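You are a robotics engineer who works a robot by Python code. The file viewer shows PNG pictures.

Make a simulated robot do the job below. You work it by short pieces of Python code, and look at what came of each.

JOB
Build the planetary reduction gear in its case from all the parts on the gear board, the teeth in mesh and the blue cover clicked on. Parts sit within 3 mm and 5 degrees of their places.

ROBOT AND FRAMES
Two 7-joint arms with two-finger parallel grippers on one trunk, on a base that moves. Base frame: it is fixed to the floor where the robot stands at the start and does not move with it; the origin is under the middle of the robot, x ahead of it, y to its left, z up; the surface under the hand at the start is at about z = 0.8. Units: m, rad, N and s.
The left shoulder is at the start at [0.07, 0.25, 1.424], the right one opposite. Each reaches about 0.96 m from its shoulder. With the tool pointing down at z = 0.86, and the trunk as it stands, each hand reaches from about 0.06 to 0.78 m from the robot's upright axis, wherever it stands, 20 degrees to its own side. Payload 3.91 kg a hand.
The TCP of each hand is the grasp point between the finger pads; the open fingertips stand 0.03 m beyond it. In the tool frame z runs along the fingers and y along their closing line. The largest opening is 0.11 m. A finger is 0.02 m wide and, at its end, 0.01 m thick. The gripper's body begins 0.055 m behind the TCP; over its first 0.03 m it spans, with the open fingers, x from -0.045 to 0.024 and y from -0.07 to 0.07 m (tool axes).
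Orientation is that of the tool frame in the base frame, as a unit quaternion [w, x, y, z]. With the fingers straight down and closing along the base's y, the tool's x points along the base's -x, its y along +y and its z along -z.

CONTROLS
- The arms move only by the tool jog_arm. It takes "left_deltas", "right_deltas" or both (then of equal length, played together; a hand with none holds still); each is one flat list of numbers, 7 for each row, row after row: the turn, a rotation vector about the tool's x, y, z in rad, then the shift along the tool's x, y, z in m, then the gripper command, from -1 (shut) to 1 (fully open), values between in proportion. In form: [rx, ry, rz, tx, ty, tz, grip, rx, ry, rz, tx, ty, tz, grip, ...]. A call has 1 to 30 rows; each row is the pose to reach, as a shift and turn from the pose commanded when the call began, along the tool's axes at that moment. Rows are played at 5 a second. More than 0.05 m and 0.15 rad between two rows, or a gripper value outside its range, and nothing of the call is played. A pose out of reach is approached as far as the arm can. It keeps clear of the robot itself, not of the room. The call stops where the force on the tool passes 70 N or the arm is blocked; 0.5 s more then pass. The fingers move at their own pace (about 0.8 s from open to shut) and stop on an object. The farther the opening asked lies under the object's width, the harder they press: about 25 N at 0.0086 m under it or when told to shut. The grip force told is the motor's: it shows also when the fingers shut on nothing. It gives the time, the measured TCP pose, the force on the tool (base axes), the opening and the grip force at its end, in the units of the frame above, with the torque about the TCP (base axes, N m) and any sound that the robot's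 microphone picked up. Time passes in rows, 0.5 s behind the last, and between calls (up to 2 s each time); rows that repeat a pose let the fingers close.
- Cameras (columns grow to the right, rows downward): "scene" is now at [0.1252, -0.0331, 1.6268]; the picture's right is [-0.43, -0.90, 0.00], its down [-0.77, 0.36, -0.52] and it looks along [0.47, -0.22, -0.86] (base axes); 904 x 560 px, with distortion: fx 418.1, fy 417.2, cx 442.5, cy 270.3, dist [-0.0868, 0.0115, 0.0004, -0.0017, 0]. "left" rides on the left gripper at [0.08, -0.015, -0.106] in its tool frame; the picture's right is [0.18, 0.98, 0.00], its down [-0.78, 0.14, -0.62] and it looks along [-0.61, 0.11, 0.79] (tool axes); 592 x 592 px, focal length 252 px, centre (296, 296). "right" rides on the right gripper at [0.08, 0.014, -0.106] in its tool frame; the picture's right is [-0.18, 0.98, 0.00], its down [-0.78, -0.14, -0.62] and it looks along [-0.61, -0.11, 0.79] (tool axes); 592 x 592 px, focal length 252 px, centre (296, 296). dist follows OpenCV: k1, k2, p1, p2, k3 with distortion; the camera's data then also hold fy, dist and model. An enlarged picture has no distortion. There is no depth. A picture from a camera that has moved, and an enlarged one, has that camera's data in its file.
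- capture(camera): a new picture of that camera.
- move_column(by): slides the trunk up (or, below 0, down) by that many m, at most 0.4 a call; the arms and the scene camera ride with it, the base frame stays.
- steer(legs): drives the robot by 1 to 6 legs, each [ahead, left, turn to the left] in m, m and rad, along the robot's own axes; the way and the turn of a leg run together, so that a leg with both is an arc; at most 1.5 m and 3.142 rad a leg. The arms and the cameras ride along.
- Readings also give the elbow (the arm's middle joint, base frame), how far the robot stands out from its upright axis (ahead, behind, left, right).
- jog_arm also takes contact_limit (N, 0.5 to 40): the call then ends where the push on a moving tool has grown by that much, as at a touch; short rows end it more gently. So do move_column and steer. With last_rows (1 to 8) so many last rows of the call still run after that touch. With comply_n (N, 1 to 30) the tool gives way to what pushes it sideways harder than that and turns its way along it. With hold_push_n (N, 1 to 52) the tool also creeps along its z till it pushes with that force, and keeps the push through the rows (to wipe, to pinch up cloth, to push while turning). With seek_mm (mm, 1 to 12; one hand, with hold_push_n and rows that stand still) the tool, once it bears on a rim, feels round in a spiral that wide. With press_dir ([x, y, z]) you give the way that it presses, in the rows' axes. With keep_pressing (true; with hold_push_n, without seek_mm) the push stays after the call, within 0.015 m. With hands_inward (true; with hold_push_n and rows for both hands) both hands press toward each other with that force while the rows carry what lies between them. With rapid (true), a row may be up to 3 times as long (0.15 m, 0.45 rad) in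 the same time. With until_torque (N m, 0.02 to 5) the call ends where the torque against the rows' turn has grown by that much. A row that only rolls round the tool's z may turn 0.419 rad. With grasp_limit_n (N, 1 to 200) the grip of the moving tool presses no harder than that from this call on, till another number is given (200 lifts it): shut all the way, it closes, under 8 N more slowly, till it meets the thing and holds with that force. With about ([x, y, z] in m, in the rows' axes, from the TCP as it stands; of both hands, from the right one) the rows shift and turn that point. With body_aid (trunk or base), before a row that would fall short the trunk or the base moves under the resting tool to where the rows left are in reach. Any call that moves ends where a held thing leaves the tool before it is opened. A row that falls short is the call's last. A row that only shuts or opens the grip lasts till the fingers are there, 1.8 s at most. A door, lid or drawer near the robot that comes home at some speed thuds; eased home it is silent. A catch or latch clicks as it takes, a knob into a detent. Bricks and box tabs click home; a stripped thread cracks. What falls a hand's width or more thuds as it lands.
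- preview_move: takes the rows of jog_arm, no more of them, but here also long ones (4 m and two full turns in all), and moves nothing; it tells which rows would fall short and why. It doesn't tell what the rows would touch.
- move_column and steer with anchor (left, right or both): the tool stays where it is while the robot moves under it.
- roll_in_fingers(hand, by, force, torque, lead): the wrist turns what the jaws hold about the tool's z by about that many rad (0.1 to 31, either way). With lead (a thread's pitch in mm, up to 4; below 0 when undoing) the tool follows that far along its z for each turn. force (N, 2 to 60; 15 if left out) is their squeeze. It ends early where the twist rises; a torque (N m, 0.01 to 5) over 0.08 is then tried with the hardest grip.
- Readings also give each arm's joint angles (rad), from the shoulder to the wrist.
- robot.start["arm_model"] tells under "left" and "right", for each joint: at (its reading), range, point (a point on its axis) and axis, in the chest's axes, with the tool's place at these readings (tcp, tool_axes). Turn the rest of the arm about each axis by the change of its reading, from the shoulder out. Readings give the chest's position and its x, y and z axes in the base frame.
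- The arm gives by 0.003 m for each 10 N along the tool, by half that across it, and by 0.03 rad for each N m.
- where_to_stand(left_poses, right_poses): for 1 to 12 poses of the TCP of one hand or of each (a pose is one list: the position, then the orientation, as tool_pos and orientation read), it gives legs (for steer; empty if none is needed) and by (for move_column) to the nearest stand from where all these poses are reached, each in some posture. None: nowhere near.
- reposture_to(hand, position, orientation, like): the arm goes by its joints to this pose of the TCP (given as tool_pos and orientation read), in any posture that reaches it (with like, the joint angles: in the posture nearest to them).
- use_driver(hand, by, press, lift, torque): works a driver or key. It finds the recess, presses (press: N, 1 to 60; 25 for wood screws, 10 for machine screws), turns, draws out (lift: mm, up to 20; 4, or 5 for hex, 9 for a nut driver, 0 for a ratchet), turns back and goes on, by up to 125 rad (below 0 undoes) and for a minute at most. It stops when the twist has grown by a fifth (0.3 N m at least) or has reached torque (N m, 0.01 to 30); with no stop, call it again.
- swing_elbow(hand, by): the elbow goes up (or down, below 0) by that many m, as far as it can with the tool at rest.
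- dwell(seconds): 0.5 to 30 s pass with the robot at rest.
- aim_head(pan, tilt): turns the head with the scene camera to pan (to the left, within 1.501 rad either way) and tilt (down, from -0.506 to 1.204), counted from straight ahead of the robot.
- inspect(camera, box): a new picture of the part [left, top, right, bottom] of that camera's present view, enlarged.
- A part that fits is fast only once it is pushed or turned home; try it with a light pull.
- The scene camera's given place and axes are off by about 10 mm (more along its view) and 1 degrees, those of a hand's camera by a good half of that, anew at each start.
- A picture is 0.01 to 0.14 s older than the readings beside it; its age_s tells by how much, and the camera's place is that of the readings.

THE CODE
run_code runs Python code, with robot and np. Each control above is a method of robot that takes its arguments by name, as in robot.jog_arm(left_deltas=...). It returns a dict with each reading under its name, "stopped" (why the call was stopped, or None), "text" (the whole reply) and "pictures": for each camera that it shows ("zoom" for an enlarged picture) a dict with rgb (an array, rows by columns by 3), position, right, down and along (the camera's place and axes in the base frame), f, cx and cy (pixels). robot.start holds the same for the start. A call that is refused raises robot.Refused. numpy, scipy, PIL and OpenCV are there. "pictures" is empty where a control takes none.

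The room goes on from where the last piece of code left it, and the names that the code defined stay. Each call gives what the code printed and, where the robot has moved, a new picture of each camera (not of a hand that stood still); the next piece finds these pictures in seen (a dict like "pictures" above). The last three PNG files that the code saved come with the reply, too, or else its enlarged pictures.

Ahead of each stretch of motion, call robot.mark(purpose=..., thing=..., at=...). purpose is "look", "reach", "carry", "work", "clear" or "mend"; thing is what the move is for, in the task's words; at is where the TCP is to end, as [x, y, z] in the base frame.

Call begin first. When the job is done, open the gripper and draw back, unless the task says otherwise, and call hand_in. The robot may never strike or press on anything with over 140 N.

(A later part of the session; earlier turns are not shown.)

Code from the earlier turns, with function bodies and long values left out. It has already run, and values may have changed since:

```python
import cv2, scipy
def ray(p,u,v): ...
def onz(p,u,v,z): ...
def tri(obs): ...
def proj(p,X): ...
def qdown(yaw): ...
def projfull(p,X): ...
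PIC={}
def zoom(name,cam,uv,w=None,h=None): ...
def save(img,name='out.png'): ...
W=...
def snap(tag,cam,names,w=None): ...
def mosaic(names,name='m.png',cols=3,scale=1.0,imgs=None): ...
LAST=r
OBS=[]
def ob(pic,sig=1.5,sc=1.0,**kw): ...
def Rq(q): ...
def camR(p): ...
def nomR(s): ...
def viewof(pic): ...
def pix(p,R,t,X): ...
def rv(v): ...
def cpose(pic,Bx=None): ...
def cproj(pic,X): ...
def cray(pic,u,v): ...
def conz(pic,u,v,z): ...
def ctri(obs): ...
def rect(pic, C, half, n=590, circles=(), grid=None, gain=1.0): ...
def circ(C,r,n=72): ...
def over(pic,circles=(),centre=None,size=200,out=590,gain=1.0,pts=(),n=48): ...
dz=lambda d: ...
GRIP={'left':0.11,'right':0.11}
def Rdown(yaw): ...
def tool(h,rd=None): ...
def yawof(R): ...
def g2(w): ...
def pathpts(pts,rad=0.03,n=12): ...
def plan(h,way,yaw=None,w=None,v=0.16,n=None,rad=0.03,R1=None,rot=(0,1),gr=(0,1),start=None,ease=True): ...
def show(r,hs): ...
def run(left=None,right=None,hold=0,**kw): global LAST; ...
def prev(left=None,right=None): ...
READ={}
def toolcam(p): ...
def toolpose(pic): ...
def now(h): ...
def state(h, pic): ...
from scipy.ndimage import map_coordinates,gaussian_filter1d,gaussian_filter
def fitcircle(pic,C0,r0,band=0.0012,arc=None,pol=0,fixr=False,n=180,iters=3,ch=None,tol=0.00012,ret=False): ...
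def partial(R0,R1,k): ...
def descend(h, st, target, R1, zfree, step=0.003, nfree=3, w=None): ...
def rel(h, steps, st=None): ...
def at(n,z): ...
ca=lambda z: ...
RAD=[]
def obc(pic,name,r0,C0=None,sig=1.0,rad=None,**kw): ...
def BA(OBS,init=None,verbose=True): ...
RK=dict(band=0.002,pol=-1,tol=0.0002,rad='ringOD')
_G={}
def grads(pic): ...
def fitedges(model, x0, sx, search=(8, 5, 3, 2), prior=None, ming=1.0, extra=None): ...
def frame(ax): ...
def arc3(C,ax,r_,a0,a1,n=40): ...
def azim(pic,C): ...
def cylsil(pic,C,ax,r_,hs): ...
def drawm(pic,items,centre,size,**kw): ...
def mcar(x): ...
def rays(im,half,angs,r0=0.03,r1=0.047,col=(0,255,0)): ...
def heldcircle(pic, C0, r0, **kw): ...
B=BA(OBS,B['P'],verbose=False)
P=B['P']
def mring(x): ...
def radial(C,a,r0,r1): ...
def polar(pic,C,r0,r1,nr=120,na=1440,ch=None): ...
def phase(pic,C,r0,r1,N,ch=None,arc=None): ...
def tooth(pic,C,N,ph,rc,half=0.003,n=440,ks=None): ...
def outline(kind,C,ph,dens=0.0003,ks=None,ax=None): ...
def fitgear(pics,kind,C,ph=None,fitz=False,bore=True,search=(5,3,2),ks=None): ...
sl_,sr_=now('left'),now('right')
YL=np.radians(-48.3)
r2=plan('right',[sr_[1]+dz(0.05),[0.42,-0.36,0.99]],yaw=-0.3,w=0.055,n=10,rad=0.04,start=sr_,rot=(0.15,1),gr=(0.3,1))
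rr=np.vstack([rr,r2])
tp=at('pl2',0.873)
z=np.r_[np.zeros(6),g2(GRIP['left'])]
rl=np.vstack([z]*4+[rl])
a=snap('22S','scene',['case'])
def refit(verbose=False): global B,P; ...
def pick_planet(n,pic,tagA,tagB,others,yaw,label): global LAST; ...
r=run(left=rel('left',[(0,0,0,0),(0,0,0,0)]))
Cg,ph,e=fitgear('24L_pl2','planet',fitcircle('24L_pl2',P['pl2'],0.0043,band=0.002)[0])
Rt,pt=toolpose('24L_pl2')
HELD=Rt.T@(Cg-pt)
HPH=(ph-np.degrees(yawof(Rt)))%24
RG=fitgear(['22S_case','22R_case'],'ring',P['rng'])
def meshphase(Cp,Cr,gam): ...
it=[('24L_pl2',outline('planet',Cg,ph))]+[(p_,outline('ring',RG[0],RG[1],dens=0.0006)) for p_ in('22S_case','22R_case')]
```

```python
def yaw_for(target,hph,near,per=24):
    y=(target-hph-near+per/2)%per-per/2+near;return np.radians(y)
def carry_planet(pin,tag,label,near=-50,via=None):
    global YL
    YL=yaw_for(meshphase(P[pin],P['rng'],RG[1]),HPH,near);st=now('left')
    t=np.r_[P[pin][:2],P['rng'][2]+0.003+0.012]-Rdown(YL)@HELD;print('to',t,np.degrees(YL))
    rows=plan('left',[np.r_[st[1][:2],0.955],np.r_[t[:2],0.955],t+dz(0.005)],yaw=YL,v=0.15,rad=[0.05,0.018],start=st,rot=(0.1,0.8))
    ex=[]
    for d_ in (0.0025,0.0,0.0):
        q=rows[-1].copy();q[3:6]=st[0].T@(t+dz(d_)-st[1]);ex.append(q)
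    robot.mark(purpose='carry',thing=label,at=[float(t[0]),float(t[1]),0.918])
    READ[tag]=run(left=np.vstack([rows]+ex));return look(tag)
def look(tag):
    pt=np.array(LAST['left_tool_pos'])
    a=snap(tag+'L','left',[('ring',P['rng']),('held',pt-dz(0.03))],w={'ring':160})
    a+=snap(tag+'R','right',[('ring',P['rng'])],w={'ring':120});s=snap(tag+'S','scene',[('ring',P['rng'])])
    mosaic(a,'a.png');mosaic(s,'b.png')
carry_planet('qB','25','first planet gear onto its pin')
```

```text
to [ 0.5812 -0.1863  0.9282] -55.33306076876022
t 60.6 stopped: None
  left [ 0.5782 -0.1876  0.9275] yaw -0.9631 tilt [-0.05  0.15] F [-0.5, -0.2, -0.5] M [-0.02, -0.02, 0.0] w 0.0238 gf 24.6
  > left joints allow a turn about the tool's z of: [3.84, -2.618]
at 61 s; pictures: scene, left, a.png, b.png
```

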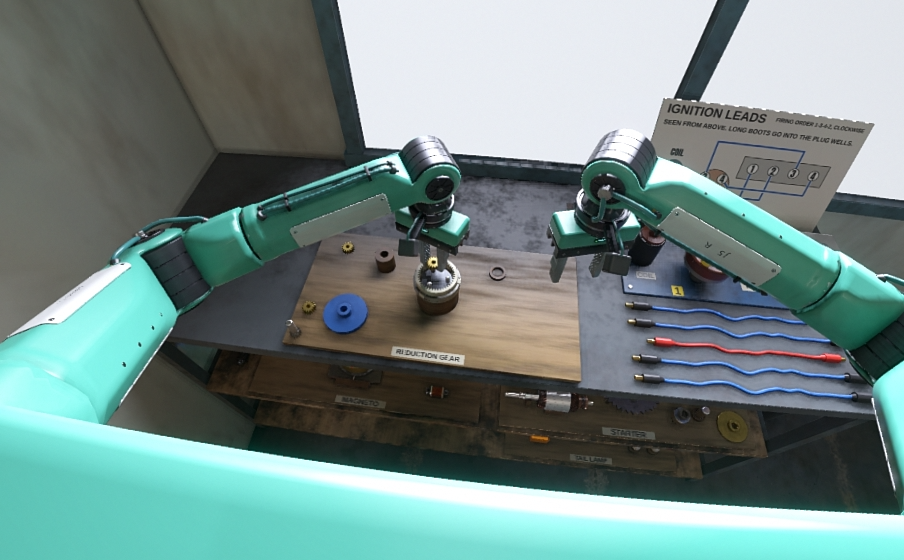

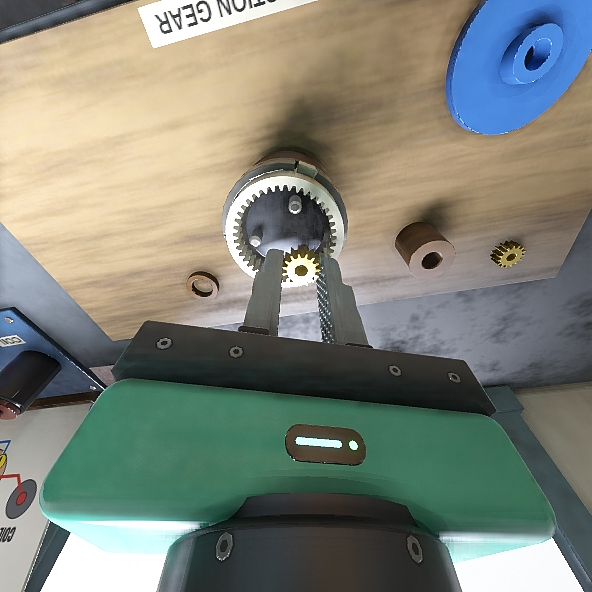

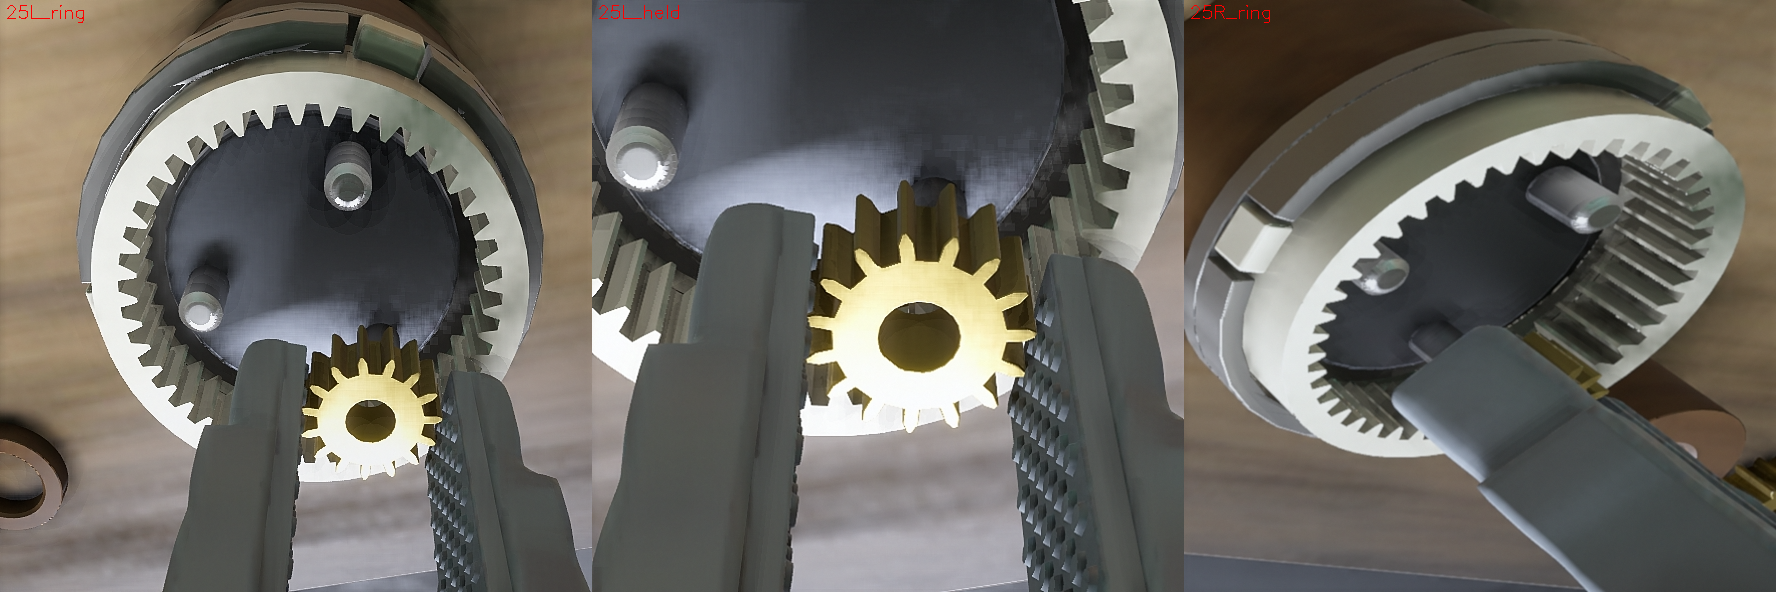

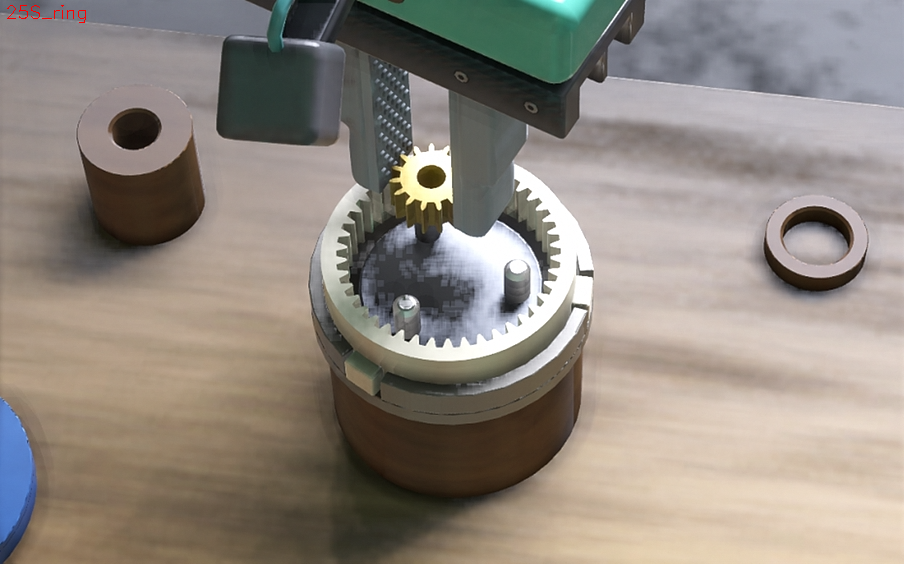

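```python
def localize(pic,ph=None,fitz=True):
    v=viewof(pic);B['v'][v]=np.zeros(6)
    C0=fitcircle(pic,P['rng'],0.038,band=0.003,tol=0.0002)[0]
    C_,g,e=fitgear(pic,'ring',C0,ph,fitz=fitz,search=(4,2.5,1.5))
    B['v'][v]=np.r_[0,0,0,P['rng']-C_];return g,e,(P['rng']-C_)*1000
def fitpin(pic,C0): return fitcircle(pic,C0,0.0021,band=0.0009,tol=0.00008,n=90)
for p_ in('25L_ring','25R_ring'): print(p_,localize(p_,RG[1]))
print(localize('25S_ring',RG[1],fitz=False))
ims=[]
for p_ in('25L_ring','25R_ring','25S_ring'):
    for k in('qA','qC'):
        C_,r_,i_=fitpin(p_,P[k]);print(p_,k,((C_-P['rng'])*1000).round(2),round(r_*1000,2),i_);ims.append(rect(p_,C_,0.006,n=295,circles=[r_]))
mosaic(None,'a.png',imgs=ims,cols=6)
Rt,pt=toolpose('25L_held');C0=pt+Rt@HELD
Cg,ph,e=fitgear('25L_held','planet',C0,(HPH+np.degrees(yawof(Rt)))%24,search=(3,2));print('pred',C0,'fit',Cg,ph,e,'tool',pt,'hph',(ph-np.degrees(yawof(Rt)))%24)
Cs=fitcircle('25S_ring',Cg,0.0043,band=0.001);print('scene',Cs)
print(ctri([('25L_held',*cproj('25L_held',Cg)),('25S_ring',*cproj('25S_ring',Cs[0]))]))
it=[(p_,outline('planet',Cg-dz(d_),ph)) for p_,d_ in(('25L_held',0),('25L_held',0.012),('25R_ring',0.012),('25S_ring',0))]+[(p_,outline('ring',P['rng'],RG[1],dens=0.0006)) for p_ in('25L_held','25R_ring','25S_ring')]
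mosaic(None,'b.png',imgs=[drawm('25L_held',it,Cg-dz(0.005),420),drawm('25R_ring',it,Cg-dz(0.012),250),drawm('25S_ring',it,Cg-dz(0.008),140)])
```

```text
25L_ring (np.float64(4.466125430210095), 0.25, array([0.7401, 0.8678, 0.052 ]))
25R_ring (np.float64(4.492555733193385), 0.24, array([ 1.021 , -0.9444, -0.4038]))
(np.float64(4.544668679094966), 0.24, array([ 0.3631, -0.2592,  0.    ]))
25L_ring qA [-8.83 18.   -3.58] 2.74 {'n': 77, 'of': 90, 'rms': 0.06}
25L_ring qC [-11.9  -16.82  -3.57] 1.97 {'n': 77, 'of': 90, 'rms': 0.046}
25R_ring qA [-9.12 18.17 -3.58] 2.37 {'n': 68, 'of': 90, 'rms': 0.061}
25R_ring qC [-12.18 -16.74  -3.57] 2.29 {'n': 75, 'of': 90, 'rms': 0.051}
25S_ring qA [-8.62 17.89 -3.58] 2.24 {'n': 54, 'of': 90, 'rms': 0.051}
25S_ring qC [-11.47 -17.19  -3.57] 2.41 {'n': 58, 'of': 90, 'rms': 0.059}
pred [ 0.5799 -0.1877  0.9019] fit [ 0.5799 -0.1877  0.9019] 22.638788574668695 0.5 tool [ 0.5795 -0.1875  0.9273] hph 5.9187432577462715
scene (array([ 0.5799, -0.1877,  0.9019]), np.float64(0.004287446022091683), {'n': 180, 'of': 180, 'rms': 0.057})
(array([ 0.58  , -0.1877,  0.9018]), [0.01, 0.01])
at 61 s; pictures: a.png, b.png
```

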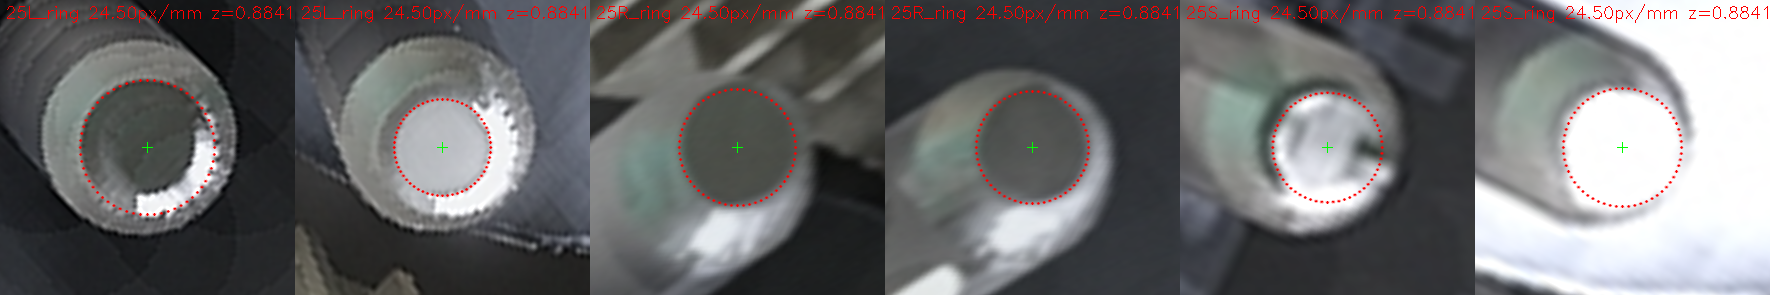

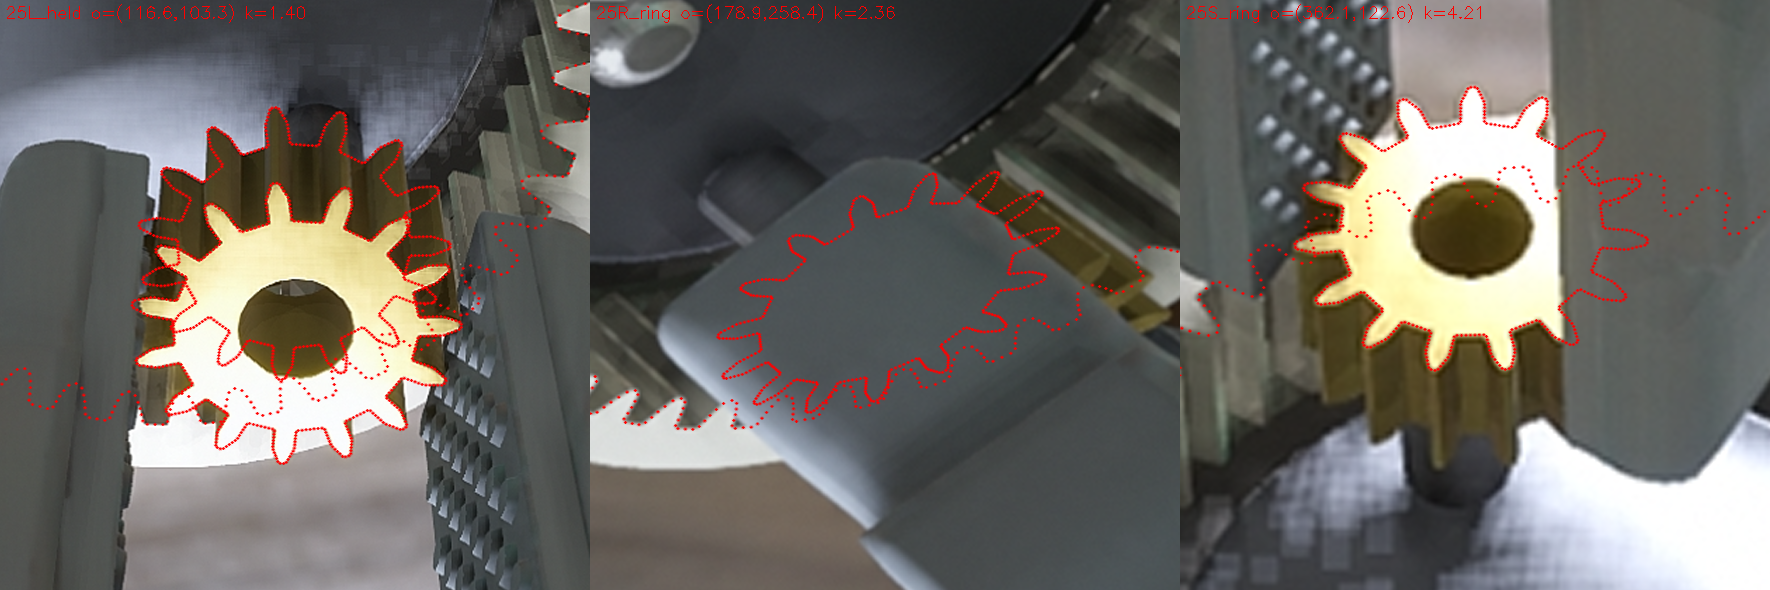

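```python
from scipy.spatial import cKDTree
from matplotlib.path import Path as MPath
```

```text
Traceback (most recent call last):
  File "code53", line 3, in <module>
    from matplotlib.path import Path as MPath
ModuleNotFoundError: No module named 'matplotlib'
at 61 s; pictures: none, as the robot has not moved
```

```python
from scipy.spatial import cKDTree
def clearance(kA,CA,pA,kB,CB,pB):
    # signed gap (mm) between gear A's outline and gear B
    a=outline(kA,np.r_[CA[:2],0],pA,dens=0.00008)[:,:2]*1000;b=outline(kB,np.r_[CB[:2],0],pB,dens=0.00005)[:,:2]*1000
    d=cKDTree(b).query(a)[0];m=d<1.5
    if not m.any(): return 1.5
    poly=(outline(kB,np.r_[CB[:2],0],pB,dens=None)[:,:2]*1000-CB[:2]*1000).astype(np.float32)
    ins=np.array([cv2.pointPolygonTest(poly,(float(p[0]-CB[0]*1000),float(p[1]-CB[1]*1000)),False)>0 for p in a[m]])
    bad=~ins if kB=='ring' else ins
    return -d[m][bad].max() if bad.any() else d.min()
GAM=4.48
PINR={'qA':np.array([-8.85,18.0,-3.6])/1000,'qC':np.array([-11.9,-16.85,-3.6])/1000,'qB':np.array([19.89,-2.07,-3.6])/1000}
pin=P['rng']+PINR['qB'];pt_=meshphase(pin,P['rng'],GAM);print('pin',pin,'phase',pt_)
print('by turn',[round(clearance('planet',pin,pt_+d_,'ring',P['rng'],GAM),2) for d_ in(-4,-3,-2,-1,0,1,2,3,4)])
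print('radial',[round(clearance('planet',pin+[d_/1000,0,0],pt_,'ring',P['rng'],GAM),2) for d_ in(-1,-.5,0,.5,1,1.5)])
print('tang',[round(clearance('planet',pin+[0,d_/1000,0],pt_,'ring',P['rng'],GAM),2) for d_ in(-1,-.5,0,.5,1)])
def measure_held(tag,pinrel,verbose=True):
    g,e,sh=localize(tag+'L_ring',GAM);Rt,pt=toolpose(tag+'L_held')
    Cg,ph,e2=fitgear(tag+'L_held','planet',pt+Rt@HELD,(HPH+np.degrees(yawof(Rt)))%24,search=(4,2.5,2))
    pin=P['rng']+pinrel;d=(pin-Cg)*1000;dph=(meshphase(pin,P['rng'],g)-ph+12)%24-12
    print(f'ring phase {g:.2f} fit {e}/{e2}; planet to pin {d[:2].round(2)} mm, turn {dph:.2f} deg; bottom over ring top {(Cg[2]-0.012-P["rng"][2])*1000:.2f} mm; slip {((Rt.T@(Cg-pt)-HELD)*1000).round(2)}; gap {clearance("planet",Cg,ph,"ring",P["rng"],g):.2f}; tilt {np.degrees(Rt[:2,2]).round(2)}')
    return Cg,ph,pin,dph,Rt
def nudge(d,dyaw=0,n=2,hold=1,R0=None,**kw):
    R0=now('left')[0] if R0 is None else R0
    rows=[np.r_[R0.T@np.array([0,0,np.radians(dyaw)])*k/n,R0.T@np.array(d)*k/n,g2(GRIP['left'])] for k in range(1,n+1)]
    return run(left=rows,hold=hold,**kw)
Cg,ph,pin,dph,Rt=measure_held('25',PINR['qB'])
d=pin-Cg;d[2]=-0.0007
READ['26']=nudge(d,dph);look('26');Cg,ph,pin,dph,Rt=measure_held('26',PINR['qB'])
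```

```text
pin [ 0.5819 -0.1867  0.8841] phase 23.238735628754934
by turn [np.float64(-0.09), np.float64(0.08), np.float64(0.26), np.float64(0.44), np.float64(0.62), np.float64(0.47), np.float64(0.29), np.float64(0.11), np.float64(-0.08)]
radial [np.float64(0.73), np.float64(0.69), np.float64(0.62), np.float64(0.43), np.float64(-0.03), np.float64(-0.53)]
tang [np.float64(-0.34), np.float64(0.14), np.float64(0.62), np.float64(0.19), np.float64(-0.27)]
ring phase 4.47 fit 0.25/0.49; planet to pin [1.97 1.06] mm, turn 0.56 deg; bottom over ring top 2.18 mm; slip [-0.02  0.01 -0.  ]; gap -0.15; tilt [-0.01  0.1 ]
t 61.3 stopped: None
  left [ 0.5794 -0.1855  0.9279] yaw -0.9631 tilt [-0.05  0.15] F [0.7, -0.1, 0.2] M [0.02, -0.02, -0.01] w 0.0238 gf 24.4
  > left joints allow a turn about the tool's z of: [3.84, -2.618]
ring phase 4.53 fit 0.25/0.49; planet to pin [ 0.34 -0.05] mm, turn 0.68 deg; bottom over ring top 2.25 mm; slip [-0.01  0.01 -0.  ]; gap 0.61; tilt [-0.01  0.05]
at 61 s; pictures: scene, a.png, b.png
```

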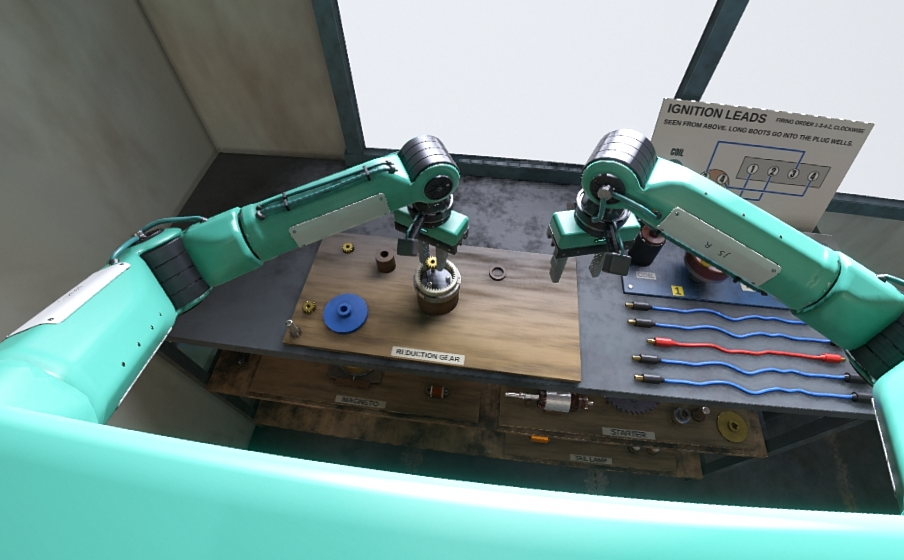

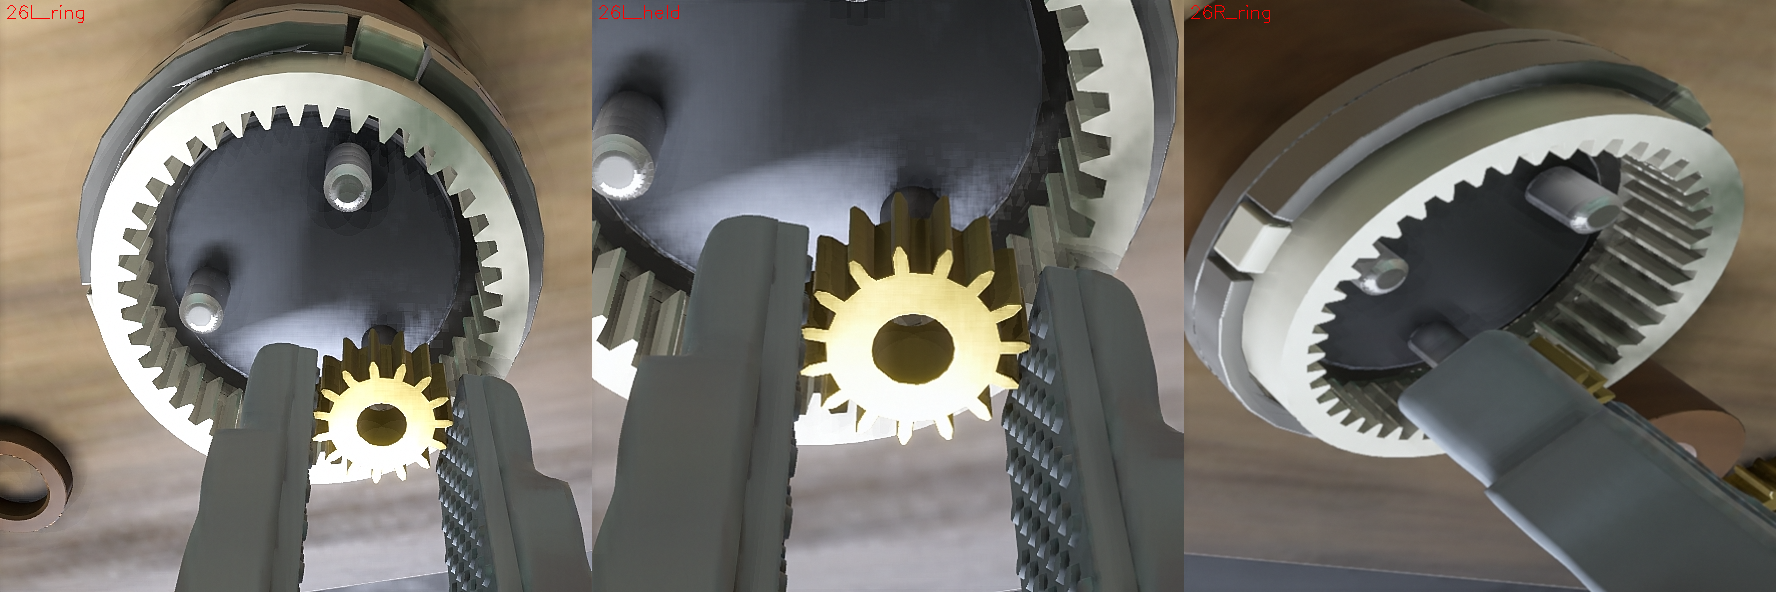

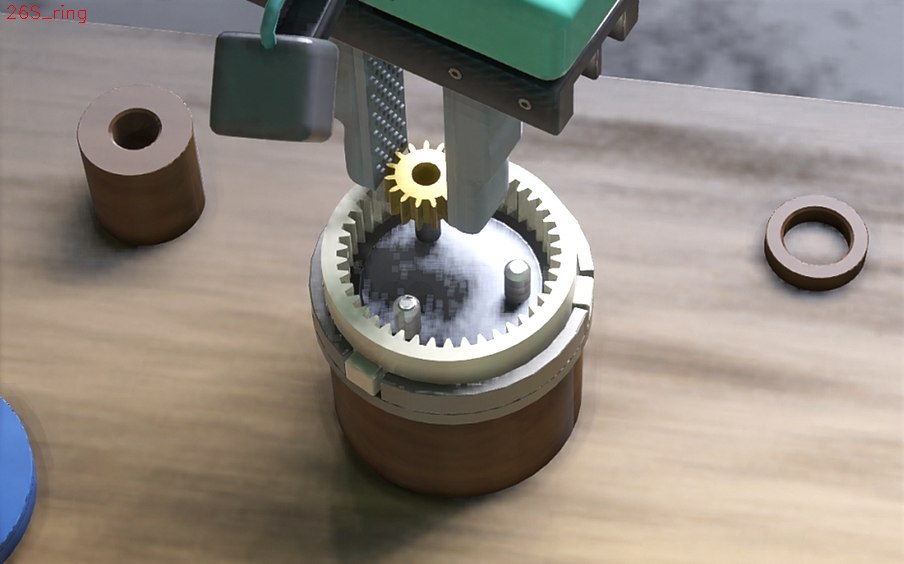

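```python
robot.mark(purpose='carry',thing='first planet gear onto its pin',at=[0.5812,-0.1863,0.918])
READ['27']=nudge([0.0001,0,-0.0092],0,n=9,hold=1,contact_limit=3);look('27');Cg,ph,pin,dph,Rt=measure_held('27',PINR['qB'])
```

```text
t 63.8 stopped: stopped in row 10 (left hand): the force on the tool changed by as much as was asked; the commanded pose now lies on the row's line, as far along as the tool got
  left [ 0.5804 -0.1858  0.9201] yaw -0.9631 tilt [-0.05  0.15] F [0.3, -0.4, -0.4] M [-0.02, -0.02, -0.01] w 0.0238 gf 24.5
  > left joints allow a turn about the tool's z of: [3.84, -2.618]
  > stopped in row 10 (left hand): the force on the tool changed by as much as was asked; the commanded pose now lies on the row's line, as far along as the tool got
ring phase 4.67 fit 0.25/0.49; planet to pin [-0.28 -0.16] mm, turn 1.07 deg; bottom over ring top -5.27 mm; slip [-0.03  0.01 -0.  ]; gap 0.51; tilt [-0.11  0.07]
at 64 s; pictures: scene, left, a.png, b.png
```

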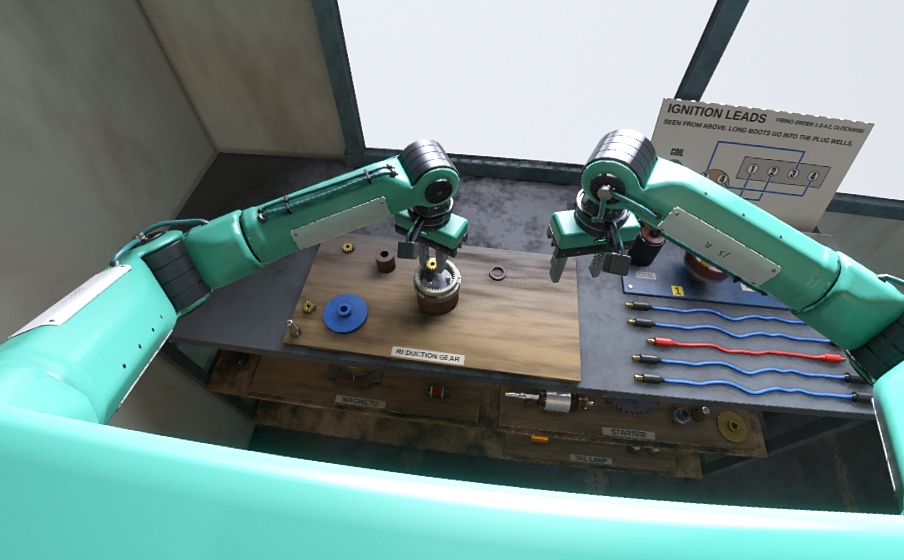

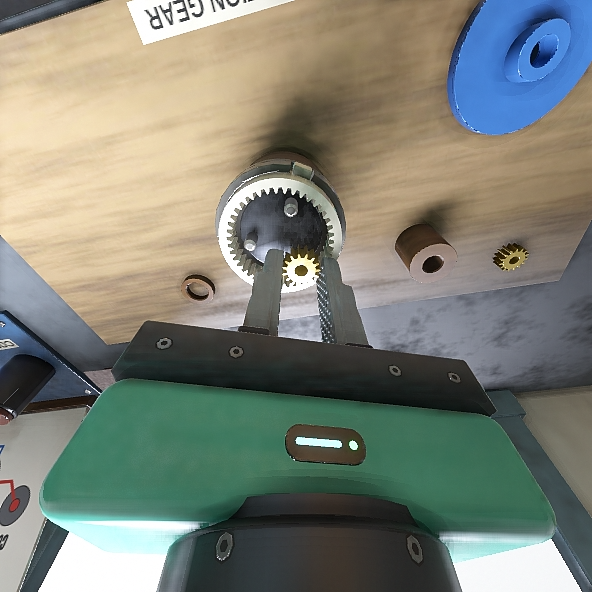

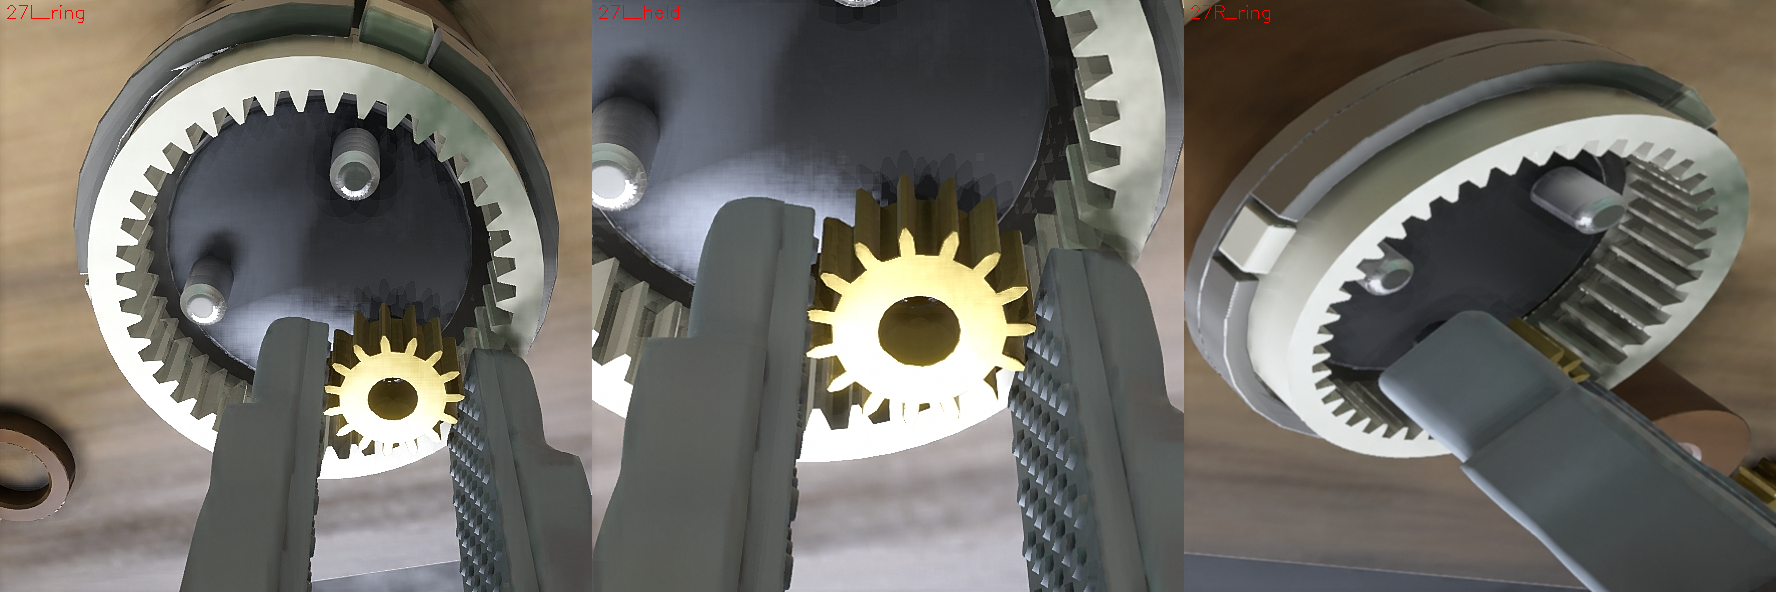

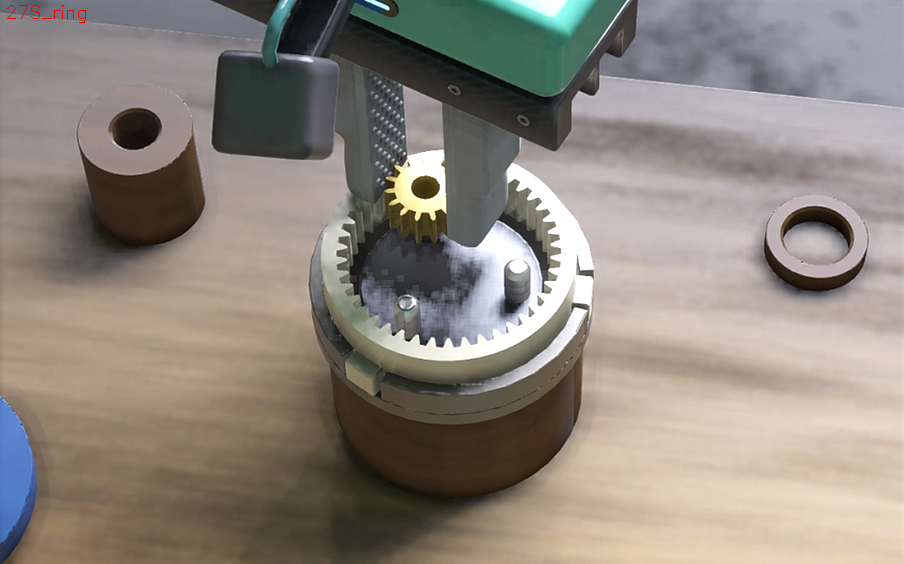

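```python
robot.mark(purpose='clear',thing='first planet gear',at=[0.5805,-0.186,0.94])
READ['28']=run(left=rel('left',[(0,0,-0.0013,0),(0,0,-0.0013,0),(0,0,-0.0013,0.033),(0,0,-0.0013,0.033),(0,0,0.005,0.033),(0,0,0.020,0.036)]));look('28')
```

```text
t 66.3 stopped: None
  left [ 0.5802 -0.185   0.9391] yaw -0.9631 tilt [0.16 0.3 ] F [0.1, -0.6, -0.1] M [0.01, 0.01, 0.0] w 0.0359 gf 0.0
  > left joints allow a turn about the tool's z of: [3.84, -2.618]
at 66 s; pictures: scene, left, a.png, b.png
```

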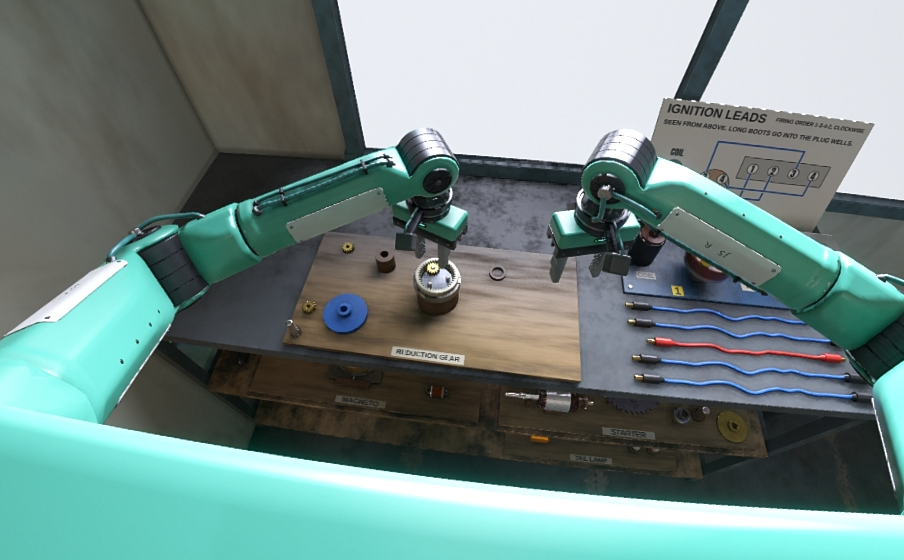

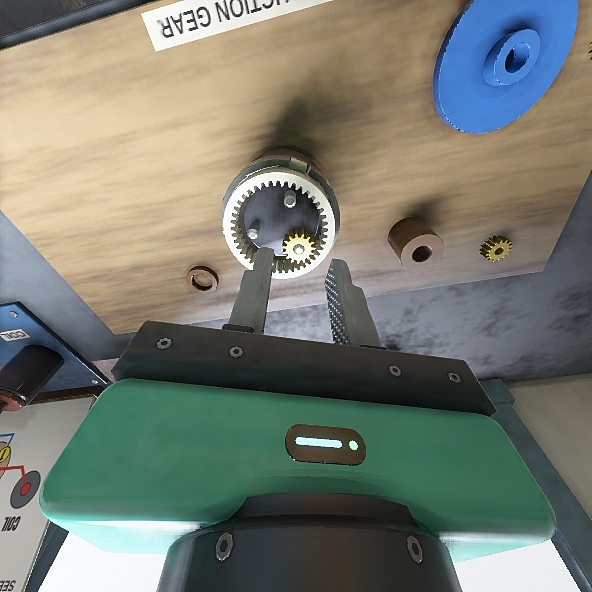

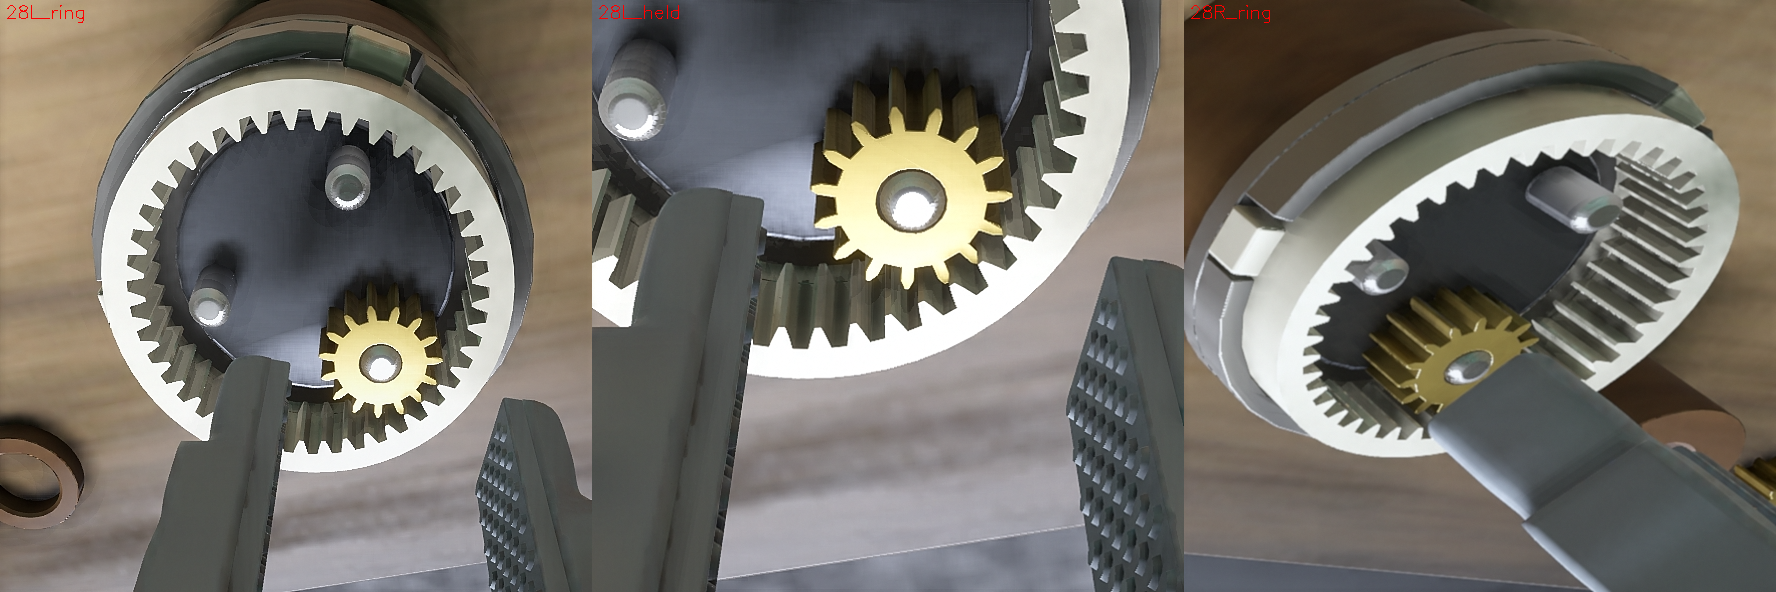

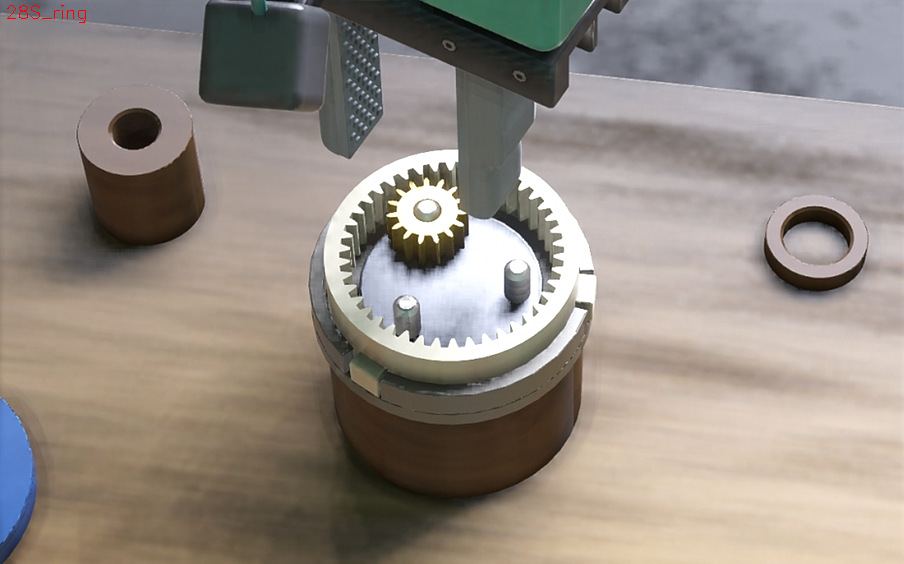

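```python
def survey(tag,seated,free,views='LRS'):
    global GAM
    pics=[tag+v+'_ring' for v in views];gs=[]
    for p_ in pics:
        g,e,sh=localize(p_,None,fitz=p_[len(tag)]!='S');gs.append(g);print(p_,round(g,2),e,sh.round(2))
    GAM=gs[0];out={};it=[]
    for k in free:
        obs=[]
        for p_ in pics:
            try:
                C_,r_,i_=fitpin(p_,P['rng']+PINR[k]);obs.append((p_,*cproj(p_,C_)));print('  ',k,p_,((C_-P['rng'])*1000).round(2),round(r_*1000,2),i_)
            except Exception as ex: print('  ',k,p_,'fail')
        if len(obs)>1: X,res_=ctri(obs);print('  ',k,'tri',((X-P['rng'])*1000).round(2),res_)
    for k in seated:
        C0=P['rng']+PINR[k]-dz(0.001);C0=fitcircle(pics[0],C0,0.0043,band=0.0012)[0]
        Cg,ph,e=fitgear(pics[0],'planet',C0);Cz,phz,ez=fitgear(pics,'planet',Cg,ph,fitz=True,search=(3,2))
        out[k]=(Cg-P['rng'],ph);print('  planet',k,((Cg-P['rng'])*1000).round(2),round(ph,2),e,'| all views',((Cz-P['rng'])*1000).round(2),round(phz,2),'ideal',round(meshphase(Cg,P['rng'],GAM),2),'gap',round(clearance('planet',Cg,ph,'ring',P['rng'],GAM),2))
        it+=[(p_,outline('planet',Cg,ph,dens=0.0005)) for p_ in pics]
    it+=[(p_,outline('ring',P['rng'],GAM,dens=0.0008)) for p_ in pics]+[(p_,circ(P['rng']+PINR[k],0.002,16)) for p_ in pics for k in free]
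    mosaic(None,'c.png',imgs=[drawm(p_,it,P['rng']-dz(0.002),{'L':440,'R':540,'S':280}[p_[len(tag)]]) for p_ in pics])
    return out
SE=survey('28',['qB'],['qA','qC'])
```

```text
28L_ring 5.58 0.24 [ 1.89  0.15 -0.93]
28R_ring 5.46 0.24 [ 1.4  -0.11 -0.44]
28S_ring 5.48 0.0 [0.76 0.57 0.  ]
   qA 28L_ring [-8.8  19.11 -3.6 ] 2.35 {'n': 63, 'of': 90, 'rms': 0.047}
   qA 28R_ring [-8.7  19.05 -3.6 ] 2.37 {'n': 68, 'of': 90, 'rms': 0.058}
   qA 28S_ring [-8.14 18.64 -3.6 ] 2.28 {'n': 63, 'of': 90, 'rms': 0.047}
   qA tri [-8.7  18.95 -3.33] [0.26, 0.19, 0.39]
   qC 28L_ring [-11.42 -16.1   -3.6 ] 1.98 {'n': 74, 'of': 90, 'rms': 0.043}
   qC 28R_ring [-11.73 -15.95  -3.6 ] 2.28 {'n': 74, 'of': 90, 'rms': 0.053}
   qC 28S_ring [-11.02 -16.43  -3.6 ] 2.4 {'n': 58, 'of': 90, 'rms': 0.057}
   qC tri [-11.49 -16.1   -3.4 ] [0.09, 0.35, 0.37]
  planet qB [20.17 -1.09 -4.6 ] 0.8 0.24 | all views [20.34 -1.26 -5.06] 0.71 ideal 21.19 gap -0.08
at 66 s; pictures: c.png
```

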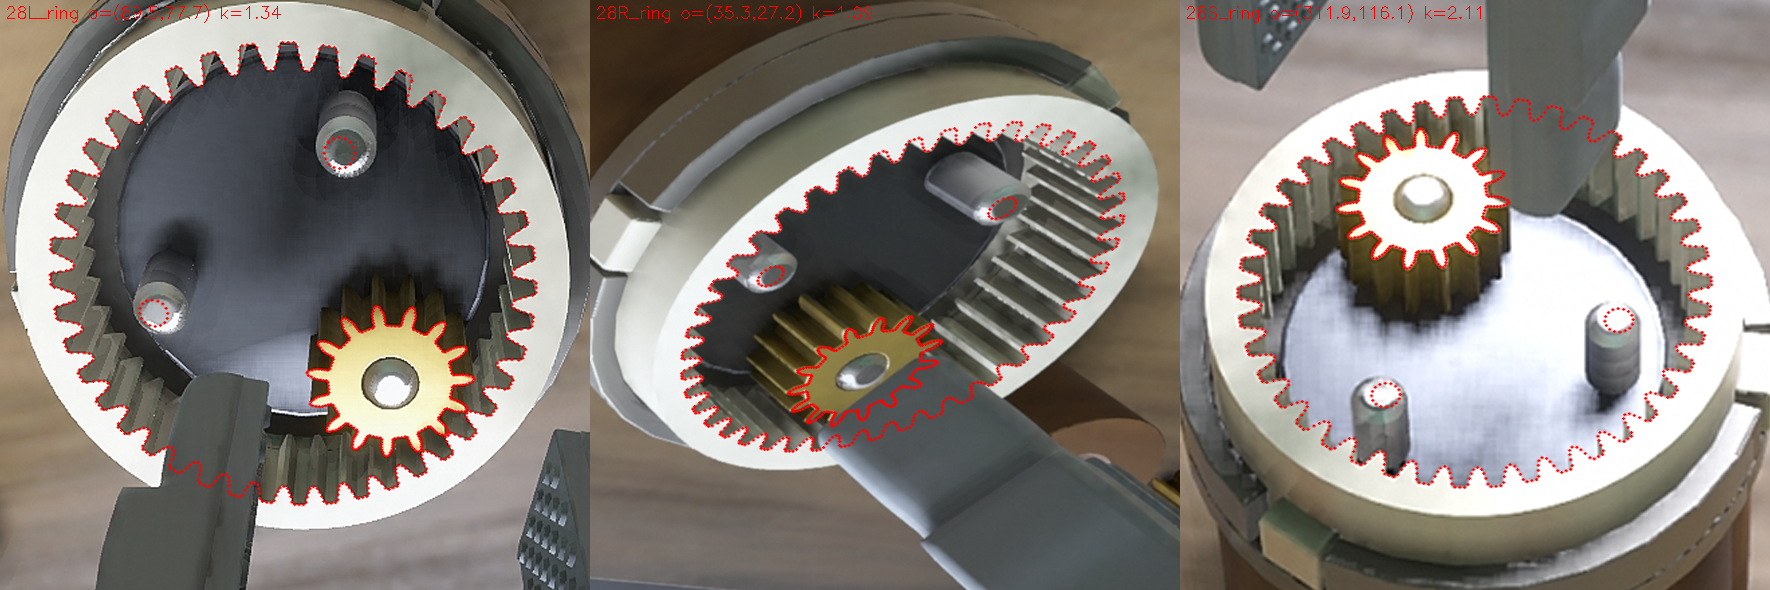

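```python
PINR={'qA':np.array([-8.72,19.05,-3.6])/1000,'qC':np.array([-11.52,-16.05,-3.6])/1000,'qB':np.array([20.3,-1.2,-3.6])/1000}
# the fit of the board stays as it is; the ring has its own place from here on
OBS[:]=[(o[0],'o_rng')+tuple(o[2:]) if o[1]=='rng' else o for o in OBS];RAD[:]=[(o[0],'o_rng')+tuple(o[2:]) if o[1]=='rng' else o for o in RAD]
B['P']['o_rng']=P['rng'].copy();B['P']['rng']=np.array([0.5613,-0.1854,0.8877]);P=B['P']
def reach_planet(n,tag,others,yaw,label):
    st=now('left');tp=at(n,0.870)
    robot.mark(purpose='reach',thing=label,at=[float(tp[0]),float(tp[1]),0.848])
    rows=plan('left',[np.r_[tp[:2],0.935],tp],yaw=yaw,w=0.038,v=0.15,rad=0.05,start=st)
    READ[tag]=run(left=rows,hold=1);snap(tag+'L','left',[n]+others)
    obc(tag+'L_'+n,n,0.0043,band=0.002)
    for o in others:
        if tag+'L_'+o in PIC:
            try: obc(tag+'L_'+o,o,{'cover':0.0128,'sun':0.0042}.get(o,0.0043),band=0.002)
            except Exception as e: print(o,e)
    refit()
YL=np.radians(-48)
reach_planet('pl1','29',['pl3','cover'],YL,'second planet gear')
d=pick_planet('pl1','29L_pl1','30L','31L',['pl3','cover'],YL,'second planet gear')
mosaic([k for k in ['29L_pl1','30L_pl1','30L_pl3','30L_cover'] if k in PIC],'a.png',cols=2)
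```

```text
t 69.5 stopped: None
  left [ 0.75   -0.0658  0.868 ] yaw -0.8405 tilt [0. 0.] F [-0.5, 0.0, 0.6] M [0.01, -0.03, -0.04] w 0.0377 gf 0.0
  > left joints allow a turn about the tool's z of: [3.316, -3.491]
29L_pl1 pl1 [ 0.7492 -0.0641  0.8225] r 4.36 {'n': 180, 'of': 180, 'rms': 0.04}
t 70.6 stopped: None
  left [ 0.7494 -0.0684  0.849 ] yaw -0.8423 tilt [-0.15 -0.06] F [-0.3, 0.5, 1.1] M [0.0, 0.02, 0.04] w 0.0334 gf 0.0
  > left joints allow a turn about the tool's z of: [3.316, -3.491]
30L_pl1 pl1 [ 0.7495 -0.0662  0.8224] r 4.37 {'n': 180, 'of': 180, 'rms': 0.045}
planet top in tool [0.0011 0.0007 0.0268] grip depth 0.0031560084222939065
at 71 s; pictures: scene, left, a.png
```

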